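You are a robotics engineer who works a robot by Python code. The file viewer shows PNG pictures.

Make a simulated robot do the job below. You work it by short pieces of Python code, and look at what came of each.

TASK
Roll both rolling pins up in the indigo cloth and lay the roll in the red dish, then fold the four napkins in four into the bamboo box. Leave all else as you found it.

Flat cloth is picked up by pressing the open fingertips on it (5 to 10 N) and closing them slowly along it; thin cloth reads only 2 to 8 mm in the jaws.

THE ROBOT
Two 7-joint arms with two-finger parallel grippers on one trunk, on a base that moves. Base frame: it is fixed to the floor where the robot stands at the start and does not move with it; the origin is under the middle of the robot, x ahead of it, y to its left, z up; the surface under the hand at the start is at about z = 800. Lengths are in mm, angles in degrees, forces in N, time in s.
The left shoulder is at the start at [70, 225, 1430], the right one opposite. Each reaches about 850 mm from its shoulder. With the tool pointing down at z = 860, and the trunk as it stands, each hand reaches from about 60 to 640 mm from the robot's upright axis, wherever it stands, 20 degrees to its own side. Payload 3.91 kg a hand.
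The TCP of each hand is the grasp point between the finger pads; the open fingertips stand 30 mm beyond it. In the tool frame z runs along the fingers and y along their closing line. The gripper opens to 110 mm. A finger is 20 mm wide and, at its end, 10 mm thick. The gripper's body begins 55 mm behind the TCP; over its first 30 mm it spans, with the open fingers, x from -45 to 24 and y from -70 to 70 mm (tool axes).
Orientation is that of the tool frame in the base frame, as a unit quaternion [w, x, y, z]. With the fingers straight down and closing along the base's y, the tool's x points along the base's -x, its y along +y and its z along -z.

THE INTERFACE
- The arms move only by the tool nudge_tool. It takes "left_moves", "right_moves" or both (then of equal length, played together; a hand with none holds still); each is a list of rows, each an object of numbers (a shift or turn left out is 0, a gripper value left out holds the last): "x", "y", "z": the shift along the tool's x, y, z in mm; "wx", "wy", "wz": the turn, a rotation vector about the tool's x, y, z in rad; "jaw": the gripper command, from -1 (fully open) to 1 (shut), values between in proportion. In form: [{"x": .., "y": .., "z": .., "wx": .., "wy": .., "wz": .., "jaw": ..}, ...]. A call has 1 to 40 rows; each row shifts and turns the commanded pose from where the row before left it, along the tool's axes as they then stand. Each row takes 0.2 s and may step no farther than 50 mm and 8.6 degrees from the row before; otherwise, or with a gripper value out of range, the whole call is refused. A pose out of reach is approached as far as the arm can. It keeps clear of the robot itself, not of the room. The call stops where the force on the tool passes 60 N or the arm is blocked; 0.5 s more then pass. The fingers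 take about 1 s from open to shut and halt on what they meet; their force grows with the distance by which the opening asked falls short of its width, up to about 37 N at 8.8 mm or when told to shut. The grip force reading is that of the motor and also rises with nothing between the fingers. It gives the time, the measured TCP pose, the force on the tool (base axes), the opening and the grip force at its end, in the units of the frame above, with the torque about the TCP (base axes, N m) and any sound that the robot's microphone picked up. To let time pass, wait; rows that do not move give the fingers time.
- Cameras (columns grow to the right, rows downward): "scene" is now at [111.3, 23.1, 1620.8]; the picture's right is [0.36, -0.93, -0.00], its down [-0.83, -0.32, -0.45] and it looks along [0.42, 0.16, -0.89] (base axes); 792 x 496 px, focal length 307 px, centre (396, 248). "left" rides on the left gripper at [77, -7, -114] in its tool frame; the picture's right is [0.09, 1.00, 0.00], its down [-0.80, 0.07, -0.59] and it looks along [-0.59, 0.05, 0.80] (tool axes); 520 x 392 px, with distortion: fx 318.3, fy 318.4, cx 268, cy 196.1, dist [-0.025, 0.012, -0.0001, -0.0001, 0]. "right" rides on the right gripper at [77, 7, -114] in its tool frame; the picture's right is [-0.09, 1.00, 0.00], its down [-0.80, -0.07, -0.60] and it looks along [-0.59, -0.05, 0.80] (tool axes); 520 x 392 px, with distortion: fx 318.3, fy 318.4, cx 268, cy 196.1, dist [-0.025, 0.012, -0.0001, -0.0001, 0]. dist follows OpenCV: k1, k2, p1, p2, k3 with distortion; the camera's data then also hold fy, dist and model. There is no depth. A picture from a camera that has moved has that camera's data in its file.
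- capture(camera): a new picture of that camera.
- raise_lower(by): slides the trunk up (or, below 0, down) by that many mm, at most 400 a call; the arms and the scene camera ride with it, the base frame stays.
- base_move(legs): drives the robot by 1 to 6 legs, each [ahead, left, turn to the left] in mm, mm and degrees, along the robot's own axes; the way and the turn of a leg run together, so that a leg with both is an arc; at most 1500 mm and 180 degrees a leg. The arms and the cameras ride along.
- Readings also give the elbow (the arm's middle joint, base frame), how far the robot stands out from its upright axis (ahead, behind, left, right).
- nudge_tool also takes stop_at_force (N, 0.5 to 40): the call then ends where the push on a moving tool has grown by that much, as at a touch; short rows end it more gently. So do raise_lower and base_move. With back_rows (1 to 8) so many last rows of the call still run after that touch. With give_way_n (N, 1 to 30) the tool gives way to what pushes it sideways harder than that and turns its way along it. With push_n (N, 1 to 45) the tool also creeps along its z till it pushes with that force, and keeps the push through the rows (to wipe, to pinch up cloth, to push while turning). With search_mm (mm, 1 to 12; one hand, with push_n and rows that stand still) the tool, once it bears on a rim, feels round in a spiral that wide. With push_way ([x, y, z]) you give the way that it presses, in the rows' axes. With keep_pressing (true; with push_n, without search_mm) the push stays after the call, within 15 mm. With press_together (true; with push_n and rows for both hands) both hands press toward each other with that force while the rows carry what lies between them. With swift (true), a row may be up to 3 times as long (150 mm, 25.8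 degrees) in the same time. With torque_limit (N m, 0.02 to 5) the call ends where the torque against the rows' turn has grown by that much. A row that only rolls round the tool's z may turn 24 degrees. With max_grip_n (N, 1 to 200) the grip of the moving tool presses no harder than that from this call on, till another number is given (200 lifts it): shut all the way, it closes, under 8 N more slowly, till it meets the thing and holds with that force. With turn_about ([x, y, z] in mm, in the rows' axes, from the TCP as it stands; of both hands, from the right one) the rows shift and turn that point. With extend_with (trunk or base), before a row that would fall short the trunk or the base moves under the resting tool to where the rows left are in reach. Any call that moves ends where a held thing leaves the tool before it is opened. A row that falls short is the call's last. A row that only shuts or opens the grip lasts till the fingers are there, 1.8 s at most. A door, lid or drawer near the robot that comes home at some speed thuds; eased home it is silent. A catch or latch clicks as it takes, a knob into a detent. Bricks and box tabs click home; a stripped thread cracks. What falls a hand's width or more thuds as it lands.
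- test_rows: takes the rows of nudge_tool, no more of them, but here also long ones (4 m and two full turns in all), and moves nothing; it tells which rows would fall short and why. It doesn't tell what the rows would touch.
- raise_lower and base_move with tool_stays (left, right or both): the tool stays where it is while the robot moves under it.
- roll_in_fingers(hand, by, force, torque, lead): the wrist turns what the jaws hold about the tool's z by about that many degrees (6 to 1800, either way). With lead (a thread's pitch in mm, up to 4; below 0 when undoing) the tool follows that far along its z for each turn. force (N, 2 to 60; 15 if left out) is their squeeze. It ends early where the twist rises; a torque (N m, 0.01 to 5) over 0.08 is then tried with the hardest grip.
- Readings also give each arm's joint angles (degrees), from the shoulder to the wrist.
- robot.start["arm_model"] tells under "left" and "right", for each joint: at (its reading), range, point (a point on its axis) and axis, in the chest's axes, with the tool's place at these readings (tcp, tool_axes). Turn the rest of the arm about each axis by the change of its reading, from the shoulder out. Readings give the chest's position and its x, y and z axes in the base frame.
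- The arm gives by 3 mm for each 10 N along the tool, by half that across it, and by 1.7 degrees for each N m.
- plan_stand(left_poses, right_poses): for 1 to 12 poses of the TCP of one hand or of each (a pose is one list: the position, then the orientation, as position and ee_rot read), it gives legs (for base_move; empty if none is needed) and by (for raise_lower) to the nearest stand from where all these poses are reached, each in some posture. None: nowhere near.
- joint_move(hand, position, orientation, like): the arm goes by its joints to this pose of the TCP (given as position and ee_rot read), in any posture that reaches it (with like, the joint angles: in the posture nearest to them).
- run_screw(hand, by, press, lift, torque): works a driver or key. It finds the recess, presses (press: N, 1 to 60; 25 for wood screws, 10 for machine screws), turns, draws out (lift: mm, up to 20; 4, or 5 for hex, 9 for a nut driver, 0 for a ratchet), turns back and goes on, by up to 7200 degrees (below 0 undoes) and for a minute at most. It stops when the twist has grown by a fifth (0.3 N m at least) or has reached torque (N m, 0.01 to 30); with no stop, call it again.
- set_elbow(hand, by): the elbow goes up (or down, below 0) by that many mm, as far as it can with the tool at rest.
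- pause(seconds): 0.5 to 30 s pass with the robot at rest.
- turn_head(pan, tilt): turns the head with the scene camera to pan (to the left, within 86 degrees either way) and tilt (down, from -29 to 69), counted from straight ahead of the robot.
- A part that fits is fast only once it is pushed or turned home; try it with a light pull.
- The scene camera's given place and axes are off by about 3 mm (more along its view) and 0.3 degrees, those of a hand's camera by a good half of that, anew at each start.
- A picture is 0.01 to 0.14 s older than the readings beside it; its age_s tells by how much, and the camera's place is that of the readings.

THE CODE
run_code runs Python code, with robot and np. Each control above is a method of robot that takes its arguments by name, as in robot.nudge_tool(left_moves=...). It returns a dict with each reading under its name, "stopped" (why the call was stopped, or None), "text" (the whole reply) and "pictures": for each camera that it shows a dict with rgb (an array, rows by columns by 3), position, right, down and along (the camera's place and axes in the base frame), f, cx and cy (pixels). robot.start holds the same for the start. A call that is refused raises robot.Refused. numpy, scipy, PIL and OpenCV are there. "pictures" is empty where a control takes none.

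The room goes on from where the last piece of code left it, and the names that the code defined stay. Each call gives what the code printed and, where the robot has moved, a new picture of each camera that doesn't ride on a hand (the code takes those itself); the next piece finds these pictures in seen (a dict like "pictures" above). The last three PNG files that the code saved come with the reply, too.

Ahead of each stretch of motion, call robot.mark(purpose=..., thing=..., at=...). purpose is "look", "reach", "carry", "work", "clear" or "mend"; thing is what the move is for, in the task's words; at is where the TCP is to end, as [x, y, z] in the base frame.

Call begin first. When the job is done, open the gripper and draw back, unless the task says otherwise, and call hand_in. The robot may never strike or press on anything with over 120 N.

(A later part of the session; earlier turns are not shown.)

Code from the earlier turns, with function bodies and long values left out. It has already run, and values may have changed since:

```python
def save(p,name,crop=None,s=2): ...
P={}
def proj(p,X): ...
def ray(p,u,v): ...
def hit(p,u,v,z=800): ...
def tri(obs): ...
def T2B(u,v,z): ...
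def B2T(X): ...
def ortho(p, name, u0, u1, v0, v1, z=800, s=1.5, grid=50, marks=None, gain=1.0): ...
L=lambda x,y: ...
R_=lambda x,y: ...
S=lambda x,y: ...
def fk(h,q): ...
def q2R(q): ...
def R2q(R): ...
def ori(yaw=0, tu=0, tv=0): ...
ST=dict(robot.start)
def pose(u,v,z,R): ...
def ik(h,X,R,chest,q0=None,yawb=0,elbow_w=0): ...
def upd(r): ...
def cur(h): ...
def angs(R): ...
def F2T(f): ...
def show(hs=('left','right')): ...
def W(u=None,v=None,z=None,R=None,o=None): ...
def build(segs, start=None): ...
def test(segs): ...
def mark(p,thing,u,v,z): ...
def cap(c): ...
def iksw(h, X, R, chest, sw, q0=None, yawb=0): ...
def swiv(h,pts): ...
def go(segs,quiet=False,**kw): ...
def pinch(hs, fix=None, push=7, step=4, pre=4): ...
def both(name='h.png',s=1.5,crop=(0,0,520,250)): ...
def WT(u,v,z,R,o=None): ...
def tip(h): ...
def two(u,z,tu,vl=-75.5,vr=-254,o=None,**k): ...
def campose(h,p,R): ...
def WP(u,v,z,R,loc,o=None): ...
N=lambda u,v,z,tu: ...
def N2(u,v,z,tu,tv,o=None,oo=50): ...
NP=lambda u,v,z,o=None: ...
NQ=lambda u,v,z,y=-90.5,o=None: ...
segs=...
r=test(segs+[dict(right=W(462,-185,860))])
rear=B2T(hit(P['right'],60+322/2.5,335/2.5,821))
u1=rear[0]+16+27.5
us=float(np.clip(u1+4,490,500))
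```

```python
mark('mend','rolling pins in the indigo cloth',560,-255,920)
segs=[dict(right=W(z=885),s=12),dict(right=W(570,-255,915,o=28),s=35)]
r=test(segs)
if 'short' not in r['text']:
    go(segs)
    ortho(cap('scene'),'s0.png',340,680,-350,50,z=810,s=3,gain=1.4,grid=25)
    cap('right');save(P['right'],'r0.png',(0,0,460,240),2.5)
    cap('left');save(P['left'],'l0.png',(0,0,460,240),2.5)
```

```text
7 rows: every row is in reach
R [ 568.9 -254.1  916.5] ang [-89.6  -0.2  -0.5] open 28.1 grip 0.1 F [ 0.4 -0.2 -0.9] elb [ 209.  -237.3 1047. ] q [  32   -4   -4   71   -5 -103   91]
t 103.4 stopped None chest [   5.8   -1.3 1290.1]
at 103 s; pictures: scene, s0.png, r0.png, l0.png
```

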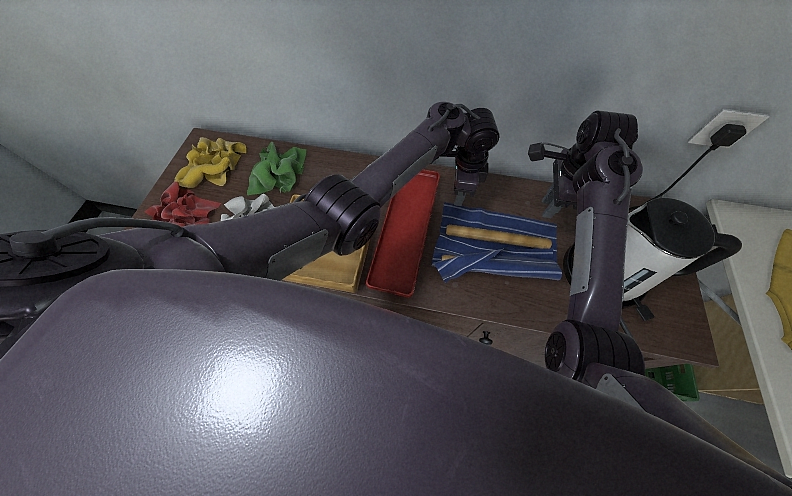

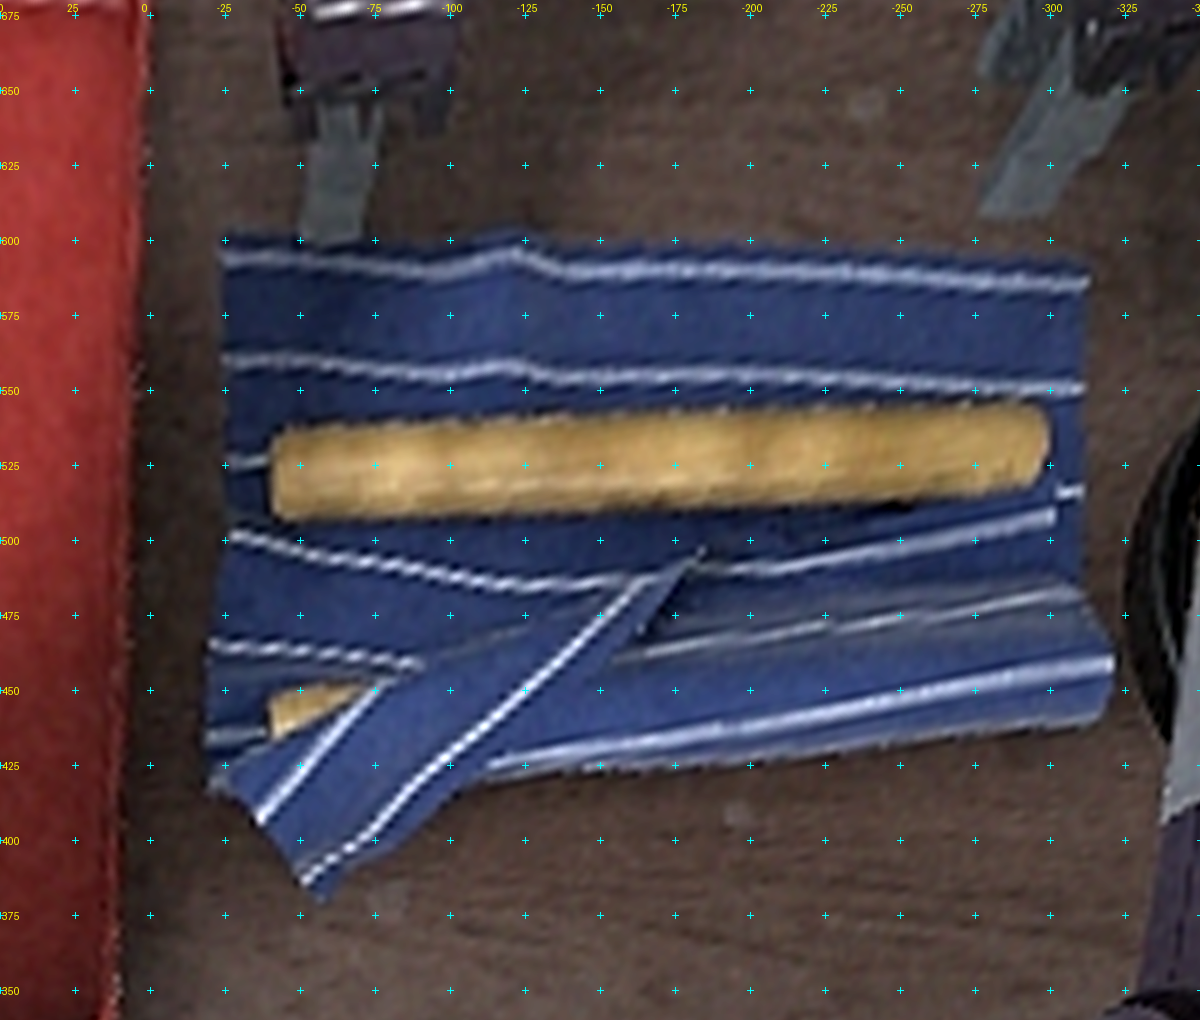

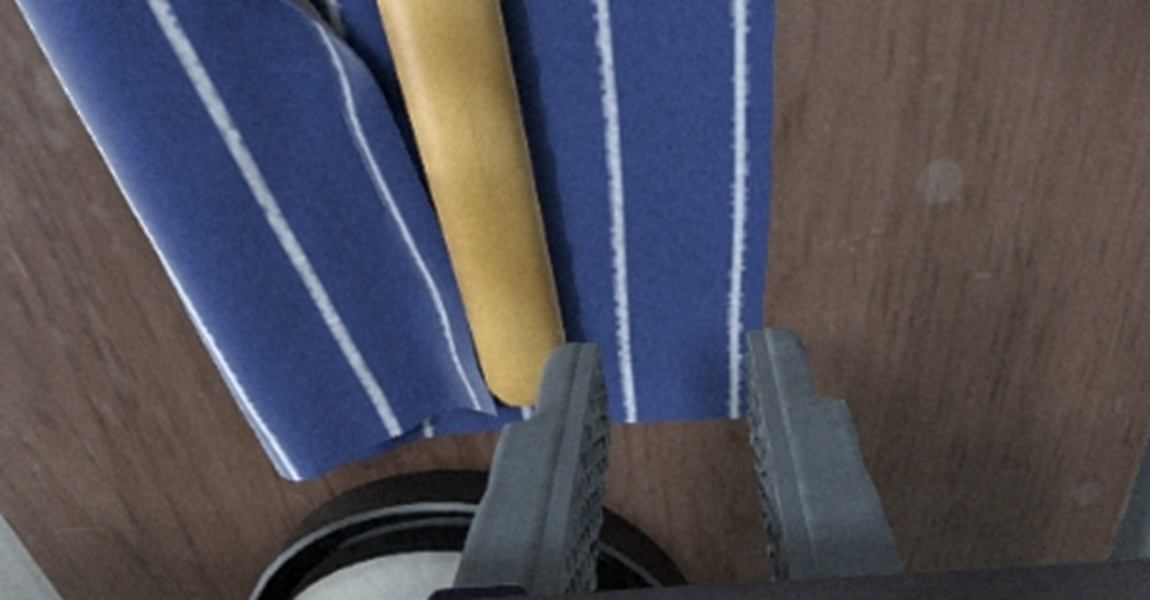

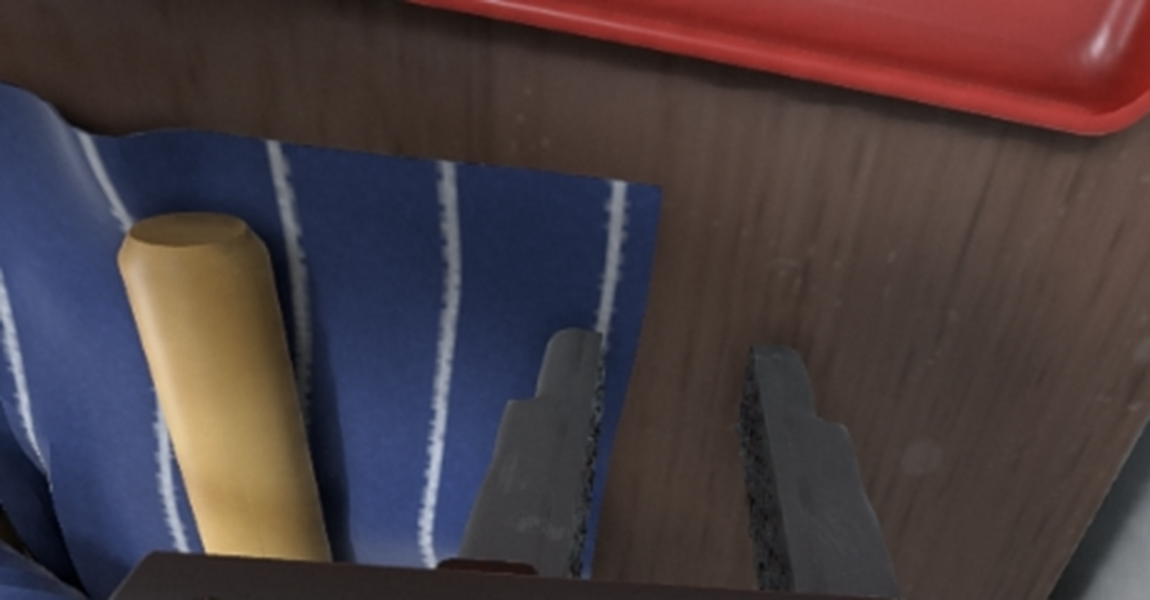

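```python
mark('mend','indigo cloth, near-left corner',393,-58,831)
upd(robot.raise_lower(by=55))
segs=[dict(left=W(430,-58,885,ori(-93),22),right=W(450,-255,930,ori(-90.5),40),s=40),dict(left=W(392,-58,858,ori(-94)),right=W(430,-255,925),s=25)]
r=test(segs)
if 'short' not in r['text']:
    go(segs)
    ortho(cap('left'),'l.png',350,480,-160,0,z=802,s=5,grid=20)
    save(P['left'],'l0.png',(60,0,460,230),2.5)
    cap('right');save(P['right'],'r0.png',(100,0,520,240),2.5)
```

```text
7 rows: every row is in reach
L [392.3 -59.  858. ] ang [-93.9  -0.2   0.1] open 22.1 grip 0.1 F [ 1.  -0.4  0.7] elb [ 357.3  223.6 1182. ] q [ 56  14 -89  81 -76 -31  68]
R [ 429.9 -255.3  926.7] ang [-90.6   0.1   0.1] open 39.9 grip 0.1 F [ 0.8  0.2 -0.1] elb [  73.7 -228.1 1048. ] q [   4   -2   -4  100   -7 -104   92]
t 108.1 stopped None chest [   4.7   -1.2 1345.3]
at 108 s; pictures: scene, l.png, l0.png, r0.png
```

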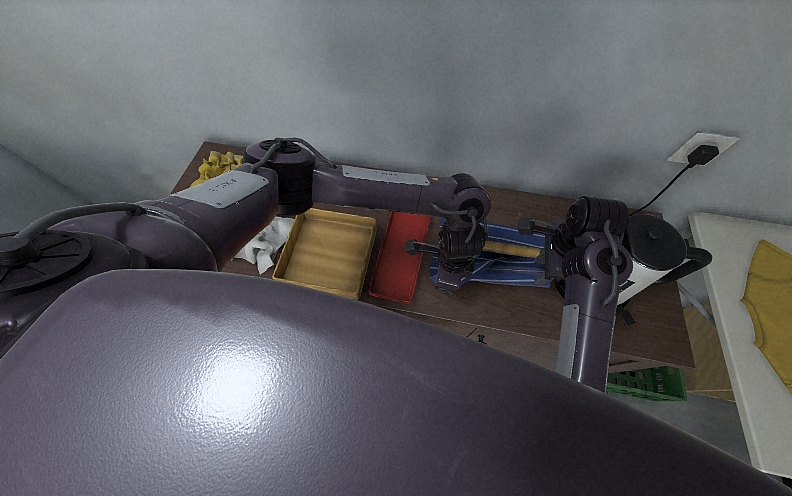

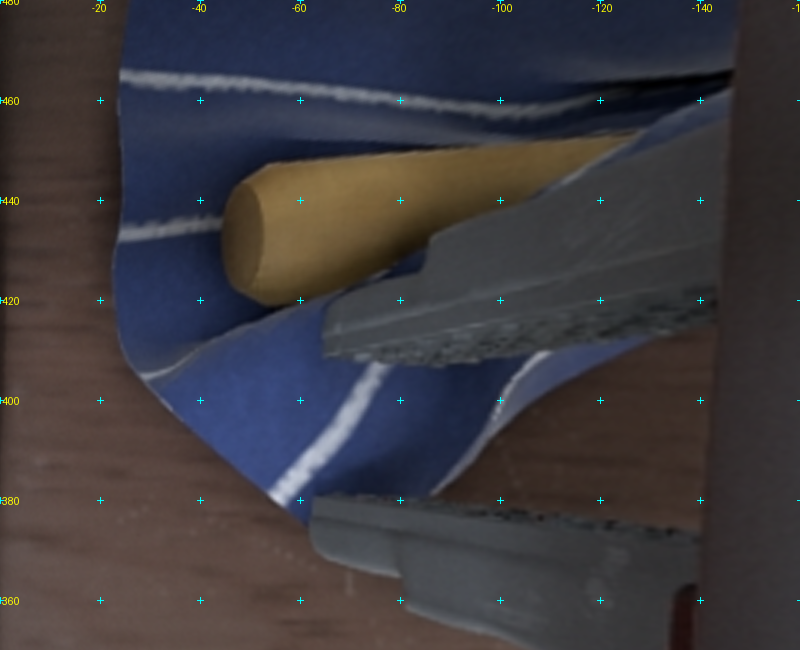

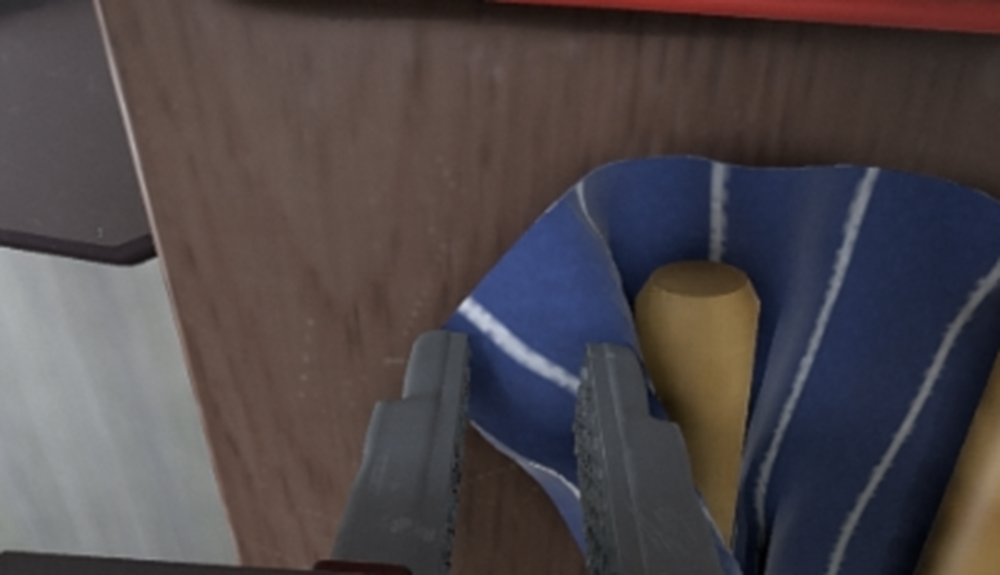

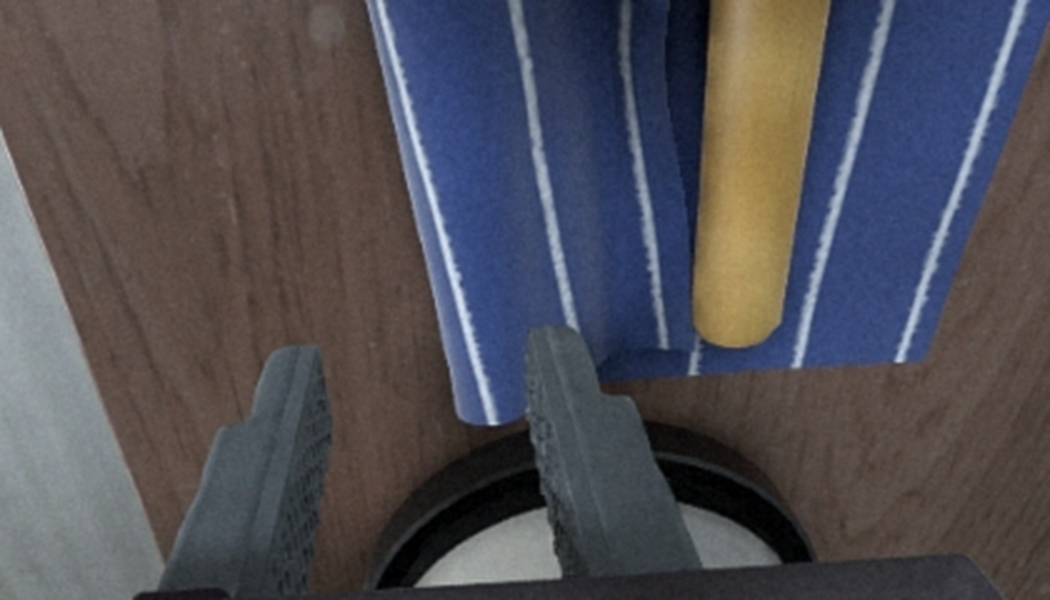

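```python
go([dict(left=W(390,-59,833),s=9)],quiet=True)
pinch(['left'],pre=3,step=3.3)
cap('left');save(P['left'],'l0.png',(60,0,460,230),2.5)
```

```text
[]
L [390.6 -59.6 831.5] ang [-93.9  -0.2   0.3] open 0.0 grip 28.5 F [ 1.2 -1.2  6. ] elb [ 351.7  220.5 1172. ] q [ 54  13 -91  78 -72 -32  64]
t 113.8 stopped None chest [   4.4   -1.1 1345.3]
at 114 s; pictures: scene, l0.png
```

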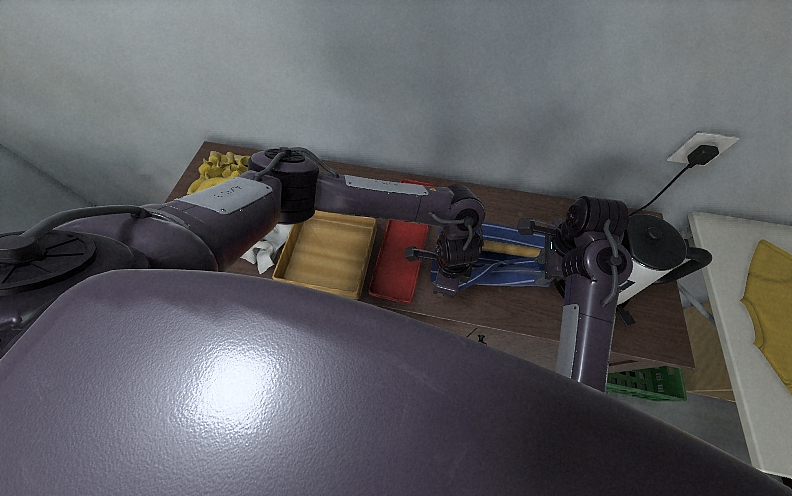

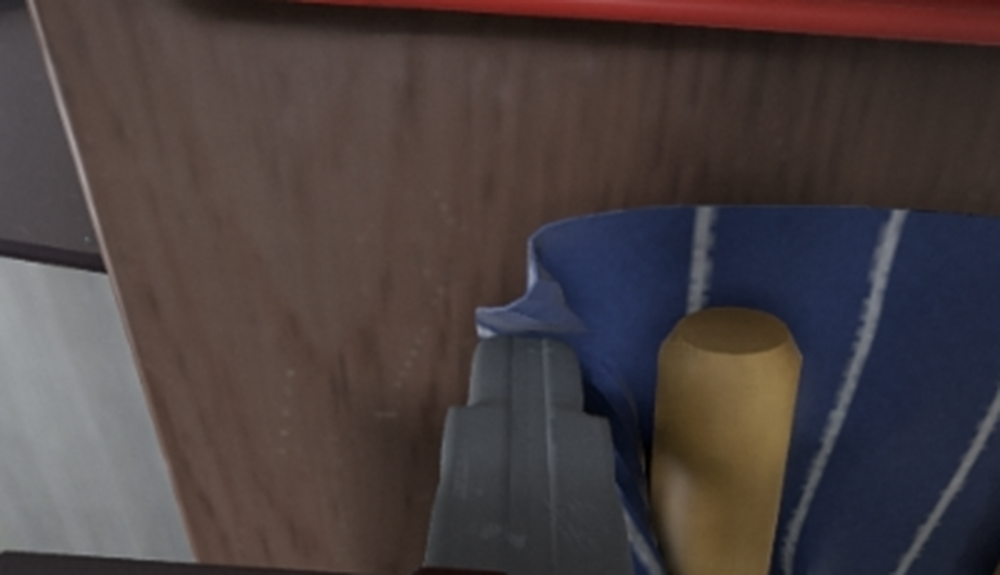

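```python
go([dict(left=W(358,-48),s=6)],push_n=4,quiet=True)
go([dict(left=W(z=848),s=9),dict(left=W(370,-50,862,o=38),s=9)])
ortho(cap('left'),'l.png',320,460,-160,0,z=802,s=5,grid=20)
save(P['left'],'l0.png',(60,0,460,230),2.5)
ortho(cap('scene'),'s0.png',320,620,-350,50,z=805,s=3,gain=1.4,grid=25)
```

```text
L [369.2 -49.3 860. ] ang [-93.9  -0.1   0.3] open 38.0 grip 0.1 F [ 1.8 -0.8 -0.2] elb [ 366.9  232.2 1197. ] q [ 60  16 -96  88 -74 -28  75]
t 117.2 stopped None chest [   4.9   -1.2 1344.7]
at 117 s; pictures: scene, l.png, l0.png, s0.png
```

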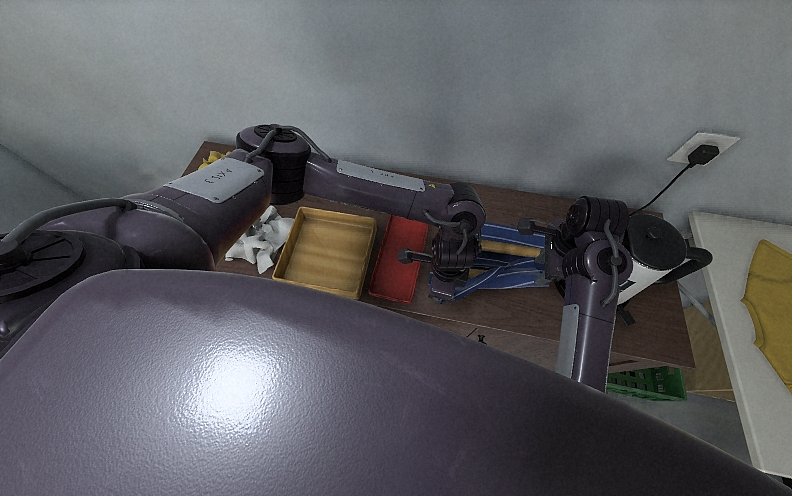

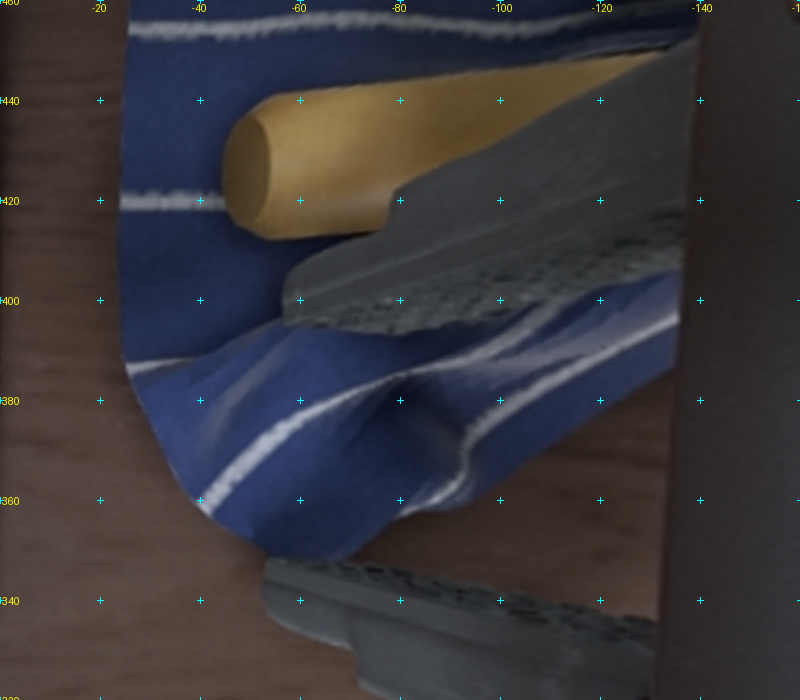

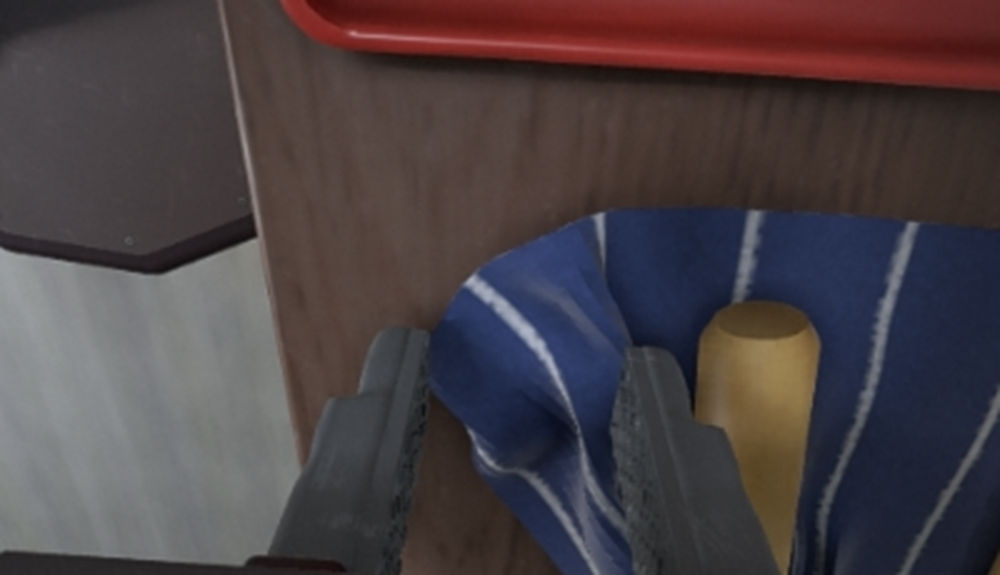

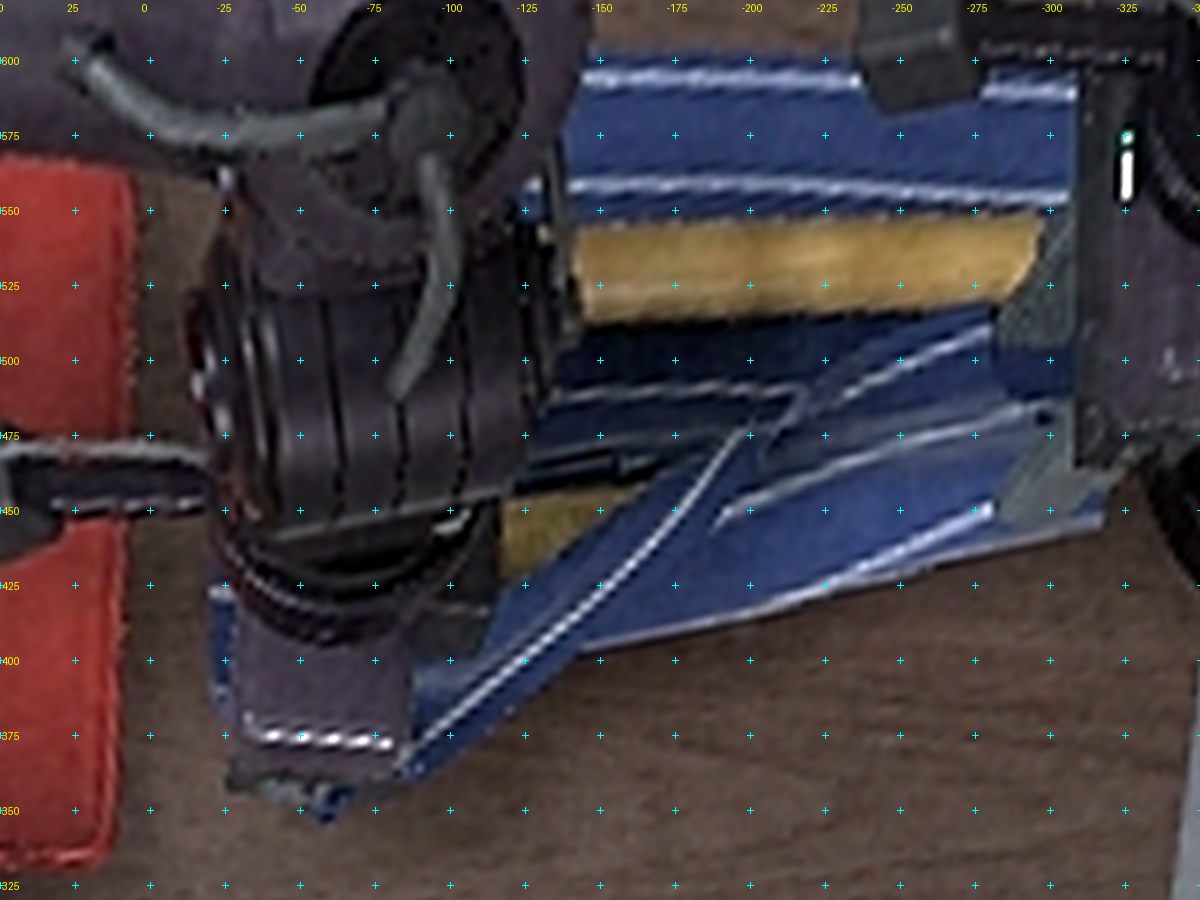

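```python
go([dict(left=W(361,-61,833),s=10)],quiet=True)
pinch(['left'],pre=3)
cap('left');save(P['left'],'l0.png',(60,0,460,230),2.5)
if ST['left_opening']>1:
    go([dict(left=WT(368,-55,830,ori(-93)),s=10),dict(left=WT(395,-45,895,ori(-92)),s=12)])
    cap('right');save(P['right'],'r0.png',(100,0,520,240),2.5)
    ortho(cap('scene'),'s0.png',320,620,-350,50,z=805,s=3,gain=1.4,grid=25)
```

```text
[]
L [361.  -61.8 831.1] ang [-94.1  -0.3   0.4] open 6.6 grip 8.1 F [ 0.7 -0.9  6.9] elb [ 359.3  217.2 1183. ] q [ 57  13 -98  83 -69 -30  72]
t 127.8 stopped None chest [   4.2   -1.2 1344.8]
L [395.3 -44.3 922. ] ang [-91.9   0.4   0. ] open 5.9 grip 5.9 F [ 1.5 -1.4  0.5] elb [ 393.5  233.9 1260. ] q [  74   17 -101   94  -75  -16   84]
t 130.4 stopped None chest [   5.    -1.2 1345.1]
at 131 s; pictures: scene, l0.png, r0.png, s0.png
```

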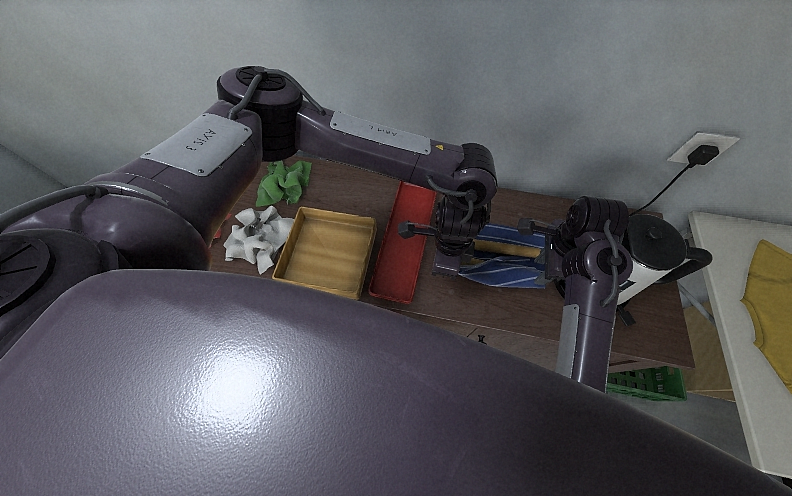

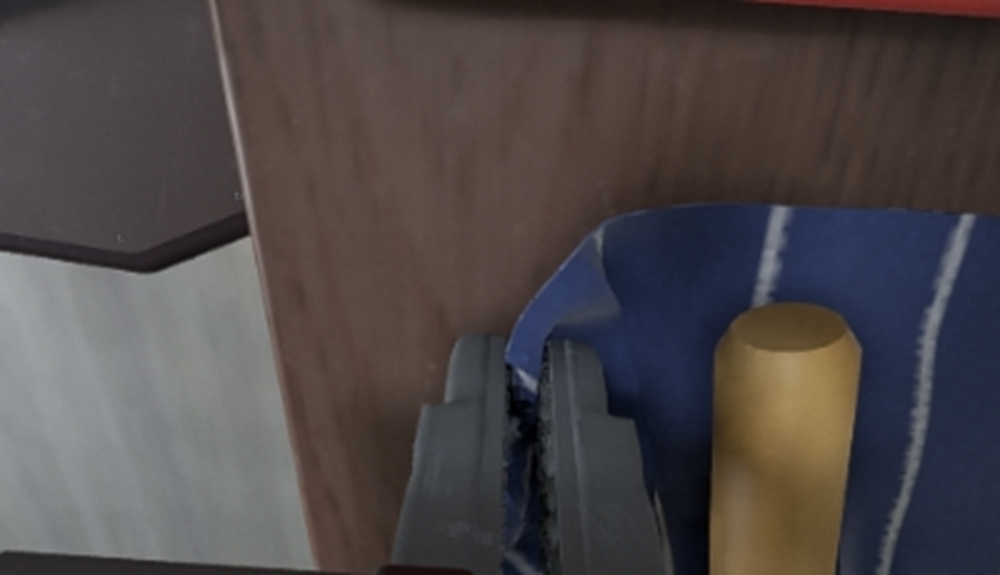

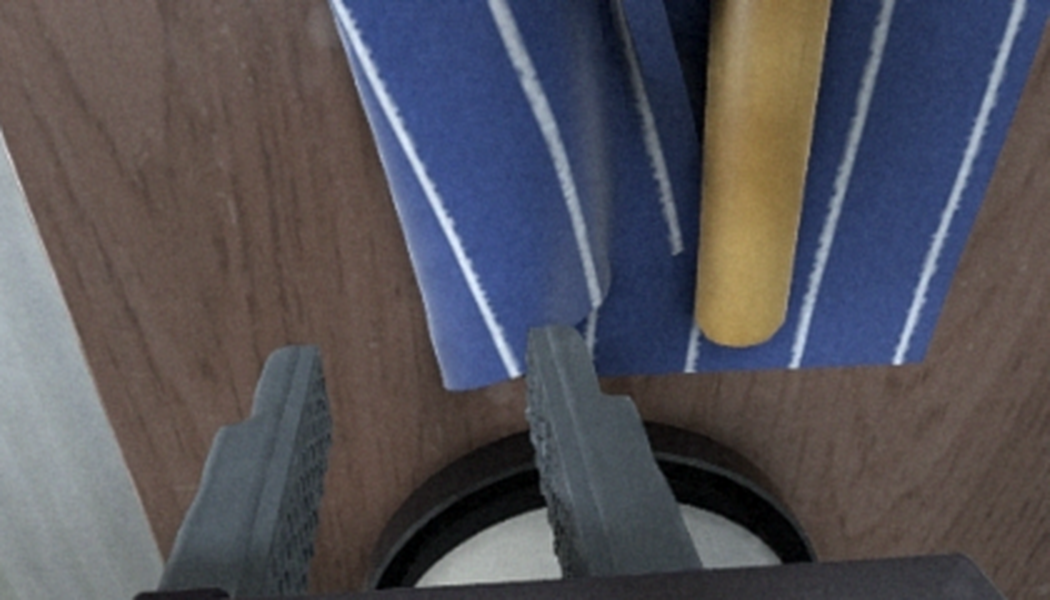

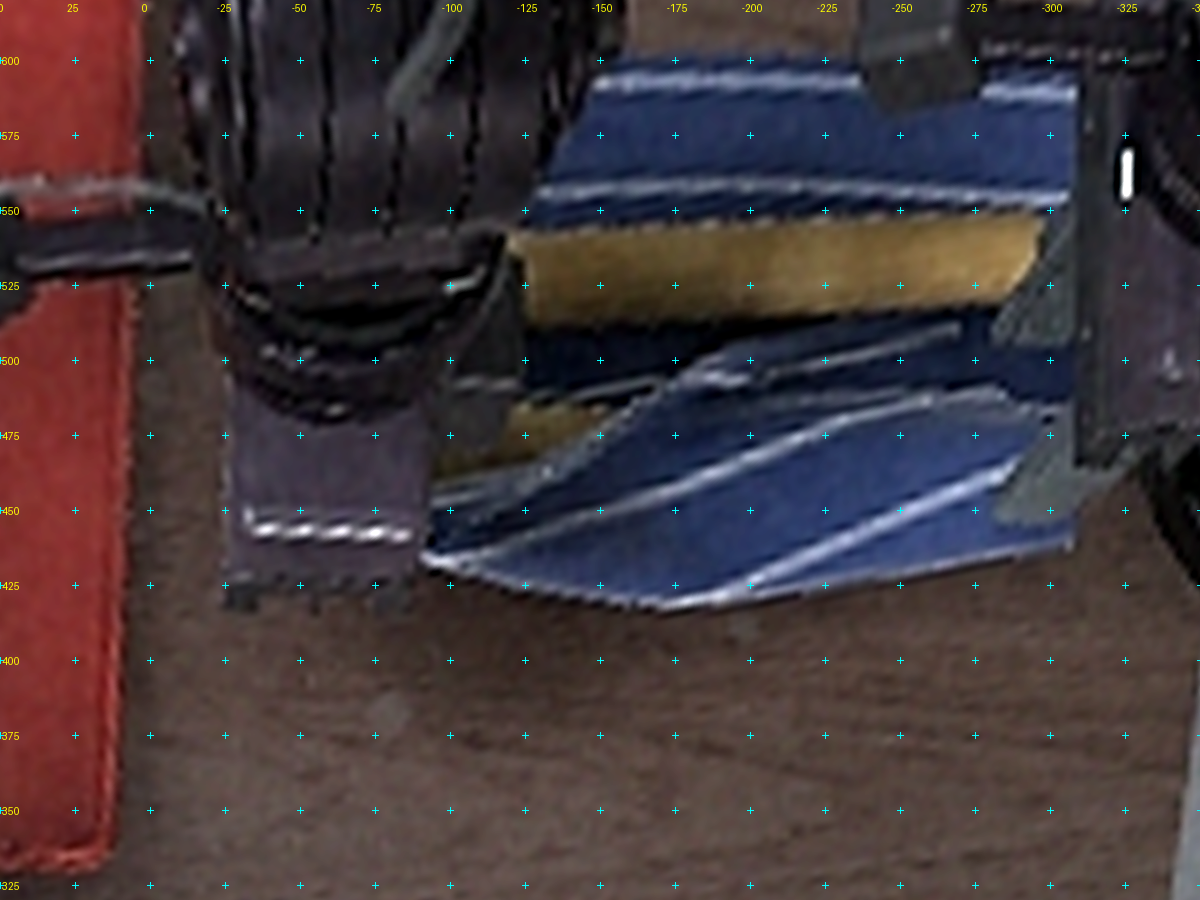

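```python
segs=[dict(left=WT(360,-45,865,ori(-92)),s=10),dict(left=WT(328,-40,822,ori(-92)),s=8)]
r=test(segs)
if 'short' not in r['text']:
    go(segs)
    cap('right');save(P['right'],'r0.png',(100,0,520,240),2.5)
    ortho(cap('scene'),'s0.png',300,620,-350,50,z=805,s=3,gain=1.4,grid=25)
```

```text
12 rows: every row is in reach
L [328.6 -40.1 851.9] ang [-91.9  -0.1  -0.1] open 5.9 grip 6.3 F [ 0.9 -1.   0.5] elb [ 382.2  220.5 1226. ] q [  68   14 -110   96  -66  -24   88]
t 133.5 stopped None chest [   4.7   -1.2 1344.6]
at 134 s; pictures: scene, r0.png, s0.png
```

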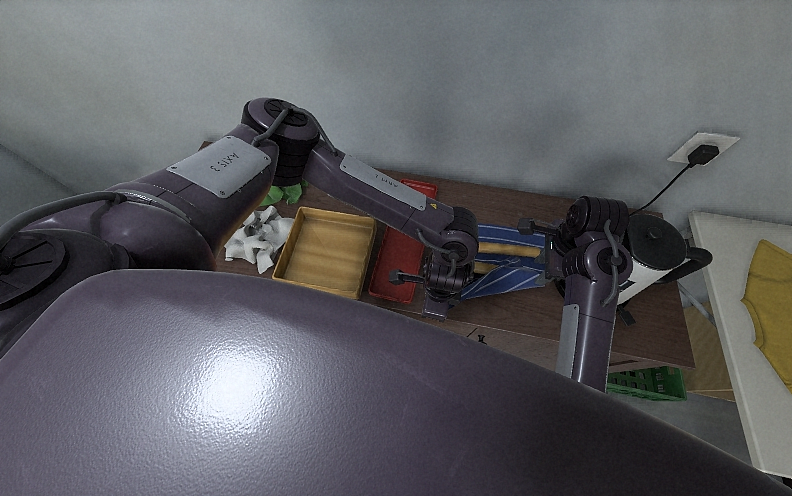

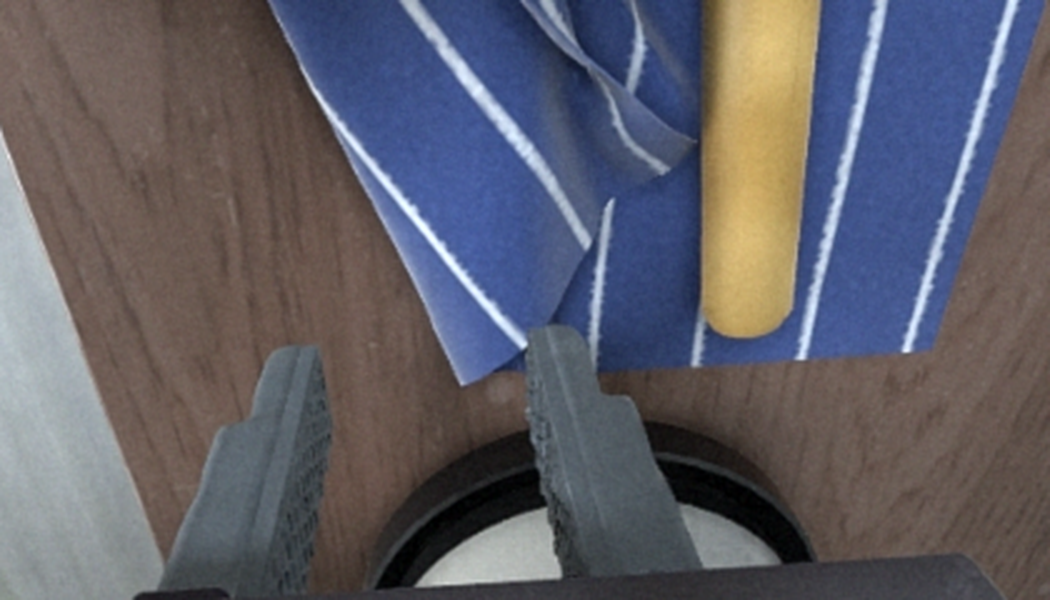

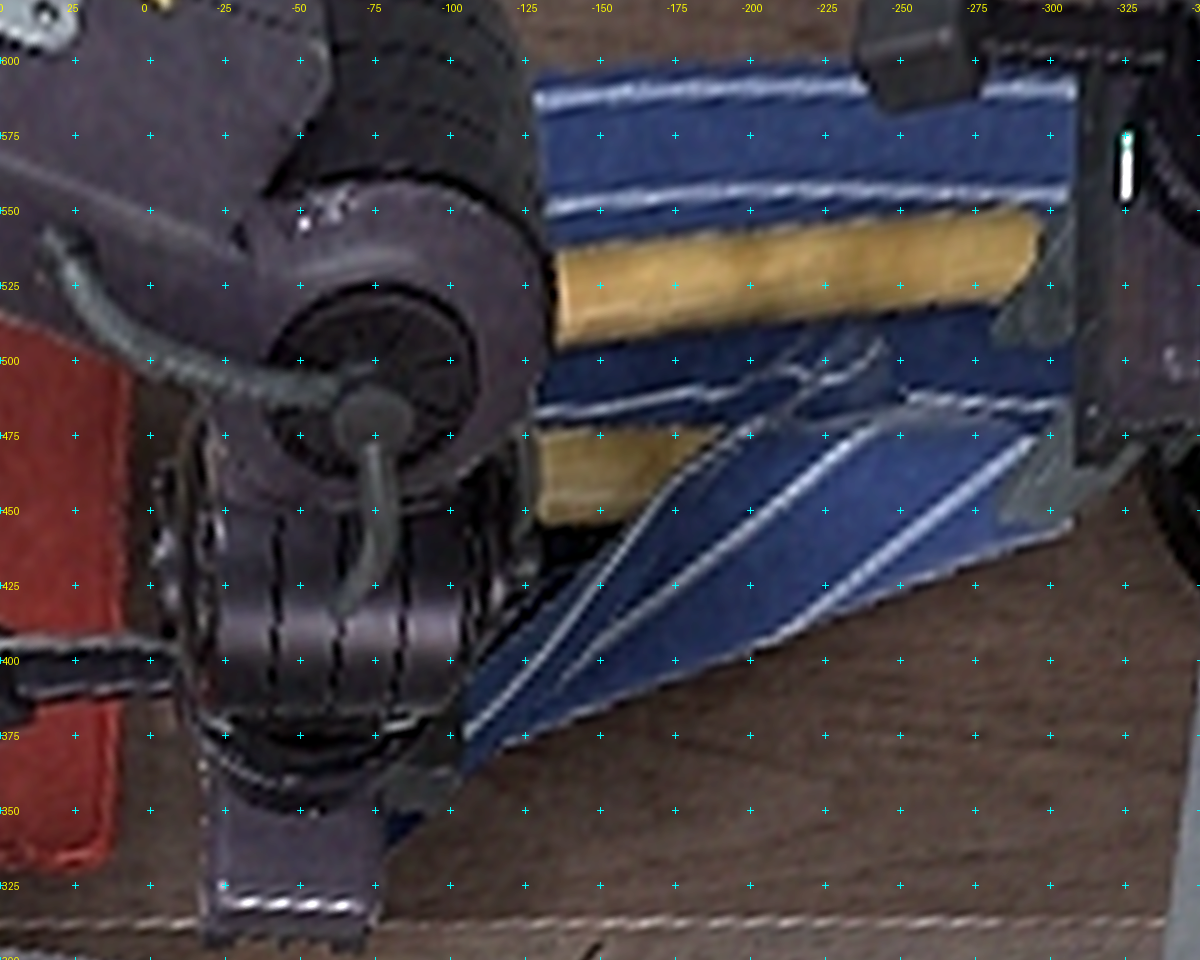

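```python
def so(u,v,z,p=None):
    p=p or P['scene'];q=proj(p,T2B(u,v,z));return (p,q[0],q[1])
save(P['right'],'r0.png',(280,0,420,110),8)
ortho(P['scene'],'s0.png',440,540,-280,-160,z=805,s=9,gain=1.8,grid=10)
for a,b in [((667,171),(506,-243)),((588,247),(480,-243)),((612,202),(488,-253))]:
    X,e=tri([(P['right'],100+a[0]/2.5-.5,a[1]/2.5-.5),so(b[0]-3,b[1],805)]);print(B2T(X),e)
for a in[(695,140),(590,65),(522,0)]:
    print(a,[B2T(hit(P['right'],100+a[0]/2.5-.5,a[1]/2.5-.5,z)) for z in(810,820,830,840)])
```

```text
[ 500.1 -242.7  810.4] [array([ 0.4, -2.2]), array([0.6, 0.1])]
[ 476.3 -251.7  812.5] [array([ -2.2, -15.3]), array([ 4.5, -0.3])]
[ 486.8 -254.2  801.5] [array([0. , 0.1]), array([-0., -0.])]
(695, 140) [array([ 507. , -236.8,  810. ]), array([ 504. , -234.2,  820. ]), array([ 501. , -231.7,  830. ]), array([ 498. , -229.1,  840. ])]
(590, 65) [array([ 478. , -215.6,  810. ]), array([ 476.3, -213.9,  820. ]), array([ 474.5, -212.3,  830. ]), array([ 472.8, -210.7,  840. ])]
(522, 0) [array([ 460.8, -199.3,  810. ]), array([ 459.9, -198.4,  820. ]), array([ 458.9, -197.5,  830. ]), array([ 457.9, -196.5,  840. ])]
at 134 s; pictures: r0.png, s0.png
```

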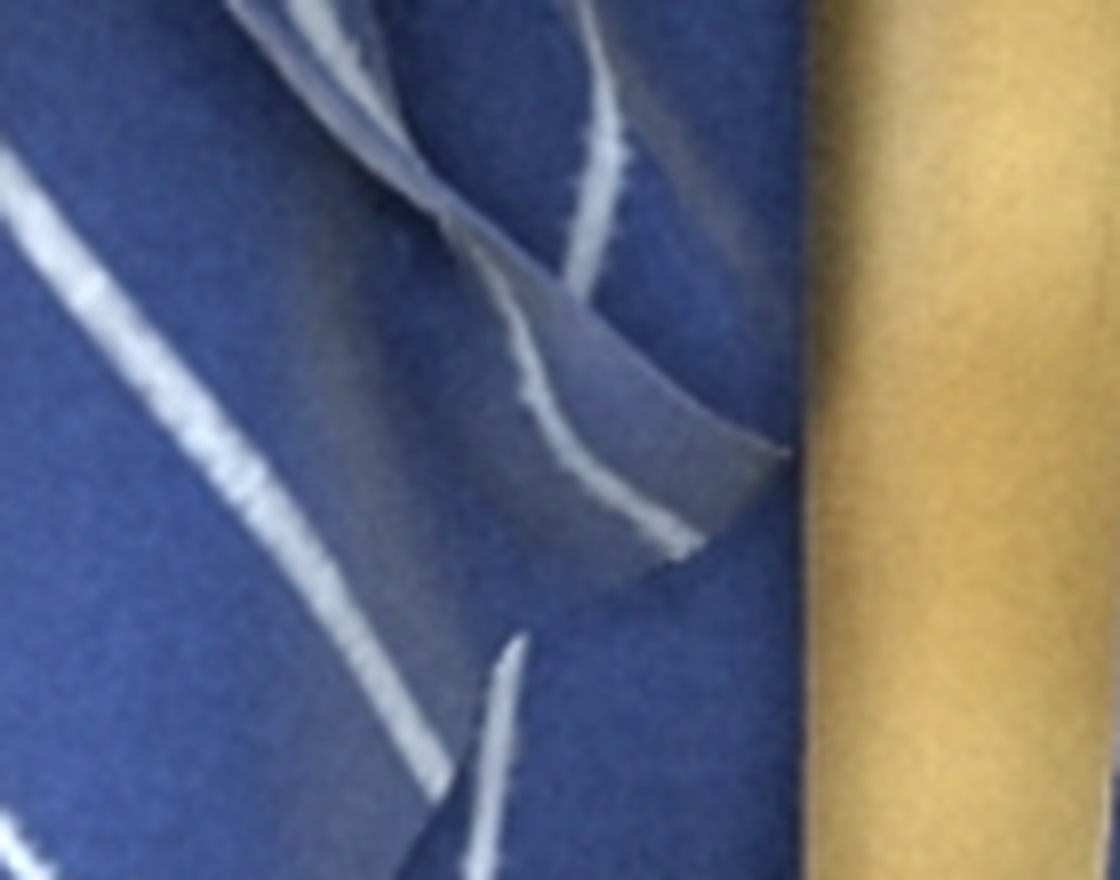

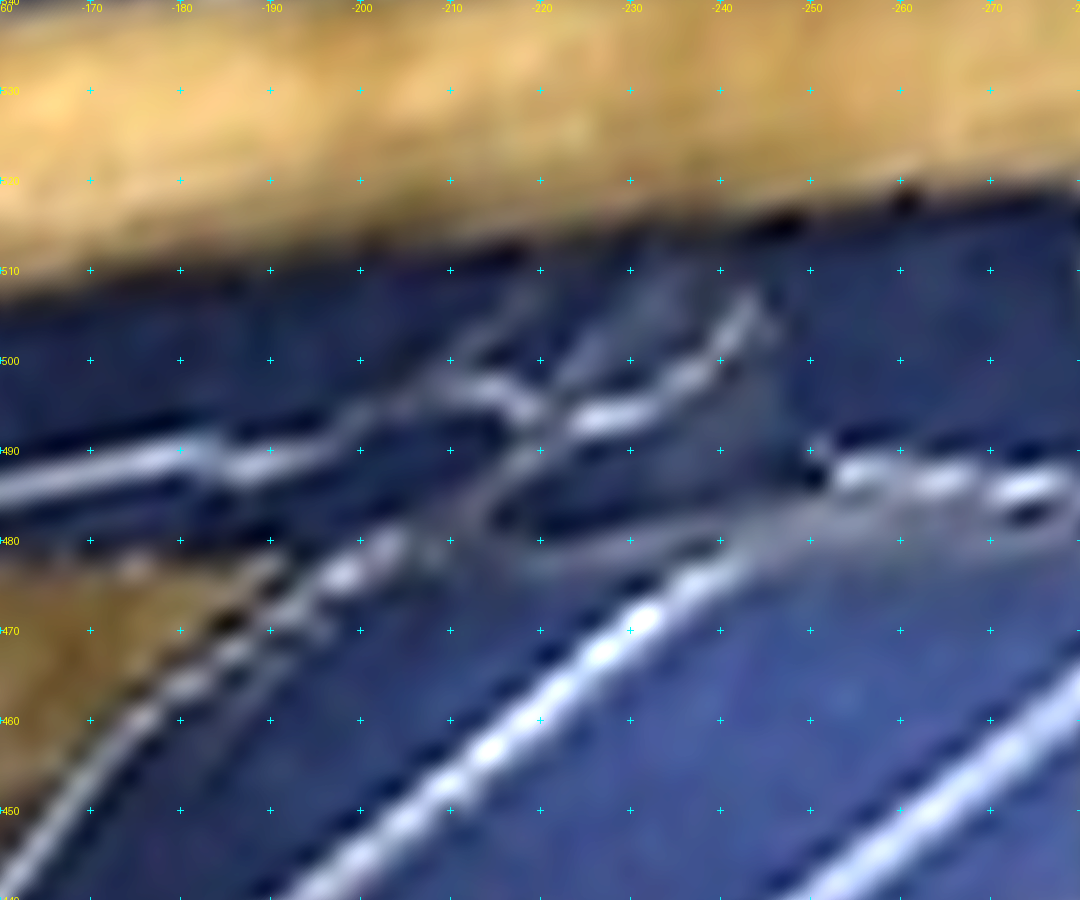

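```python
mark('mend','indigo cloth, near-right corner',490,-228,838)
segs=[dict(right=W(470,-235,885,ori(-55),40),s=30),dict(right=W(489,-228,872,ori(-10)),s=30)]
r=test(segs+[dict(right=W(z=838))])
if 'short' not in r['text']:
    go(segs)
    cap('right');save(P['right'],'r0.png',(100,0,460,240),3)
    ortho(P['right'],'r.png',440,560,-290,-170,z=815,s=7,grid=10)
```

```text
12 rows: every row is in reach
R [ 489.  -228.3  871.6] ang [-9.9 -0.1  0.4] open 39.9 grip 0.1 F [-0.3  0.  -1.3] elb [ 136.4 -235.4 1063. ] q [ 16  -3  -3  77 -38 -94  42]
t 136.4 stopped None chest [   5.4   -1.2 1344.6]
at 137 s; pictures: scene, r0.png, r.png
```

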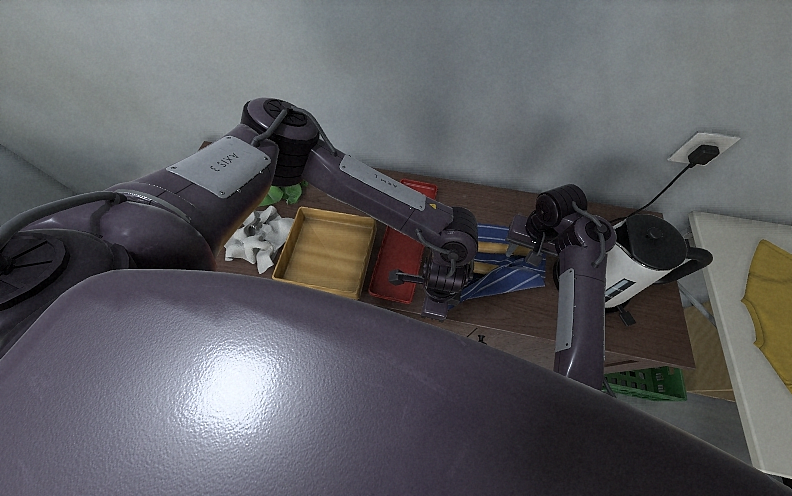

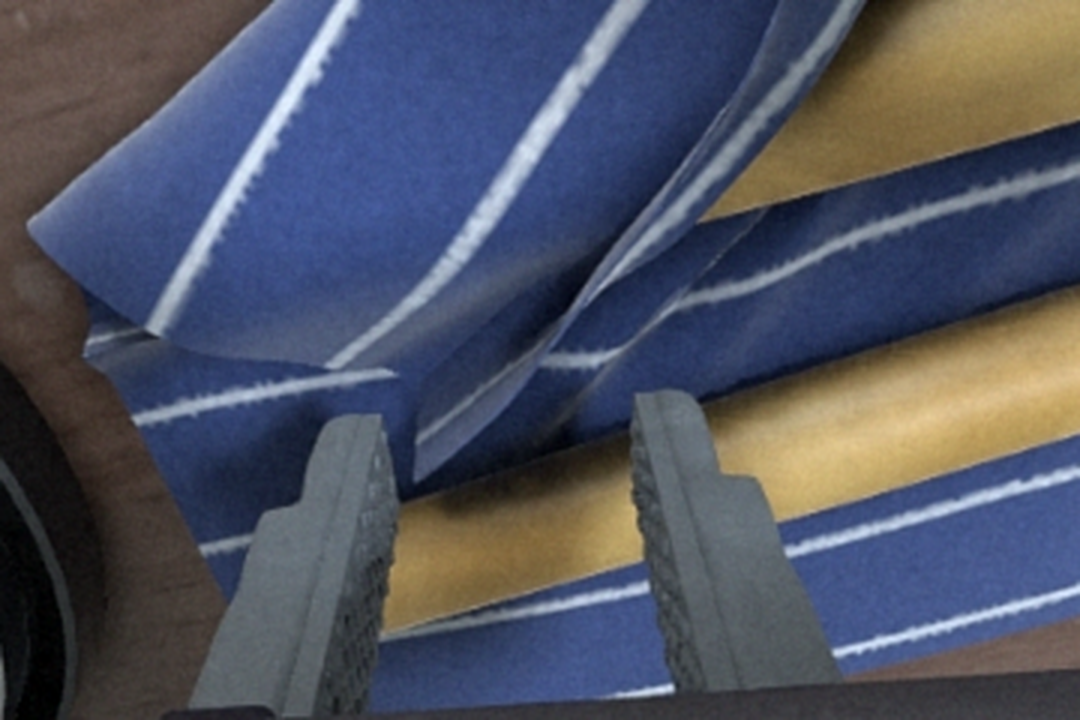

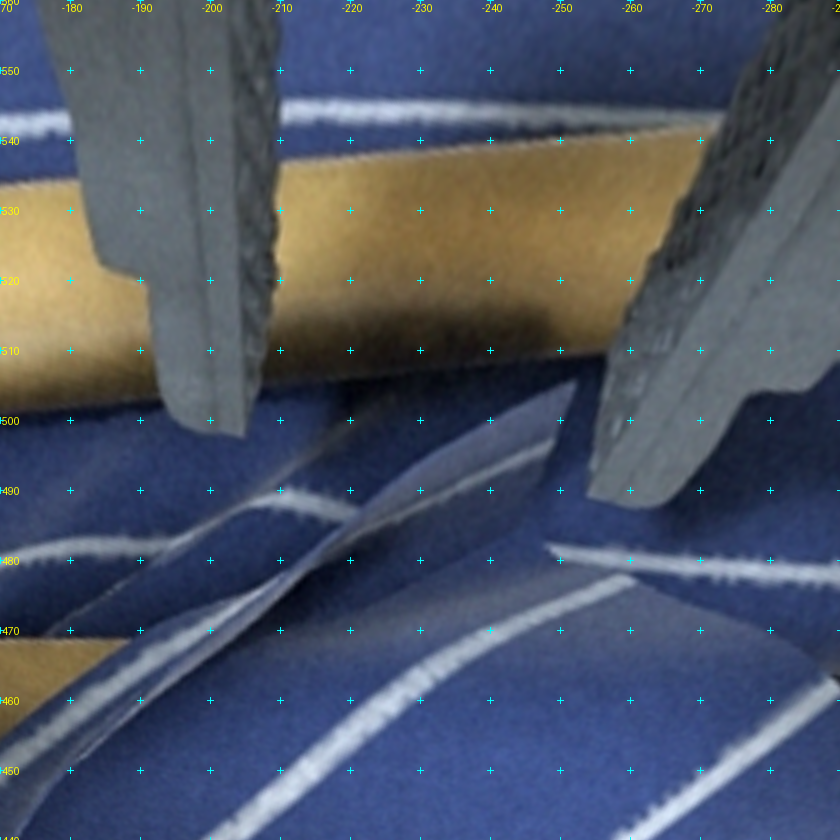

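```python
r=go([dict(right=W(488.5,-231,862,ori(-19),32),s=8),dict(right=W(488.5,-231,839),s=6)],stop_at_force=6)
cap('right');save(P['right'],'r0.png',(100,0,460,240),3)
if not r['stopped']:
    go([dict(right=W(o=0))])
    cap('right');save(P['right'],'r.png',(100,0,460,240),3)
```

```text
R [ 489.1 -231.4  838.5] ang [-18.8   0.2  -0.1] open 32.0 grip 0.0 F [ 1.6 -0.9  0.5] elb [ 135.6 -246.5 1063. ] q [ 16   0  -6  72 -32 -88  47]
t 138.2 stopped None chest [   5.3   -1.3 1344.6]
R [ 488.3 -231.1  839. ] ang [-18.8  -0.1  -0.3] open 1.7 grip 37.6 F [0.5 0.4 0.3] elb [ 134.7 -245.3 1062. ] q [ 16  -1  -5  72 -32 -88  47]
t 140.2 stopped None chest [   5.2   -1.3 1344.6]
at 140 s; pictures: scene, r0.png, r.png
```

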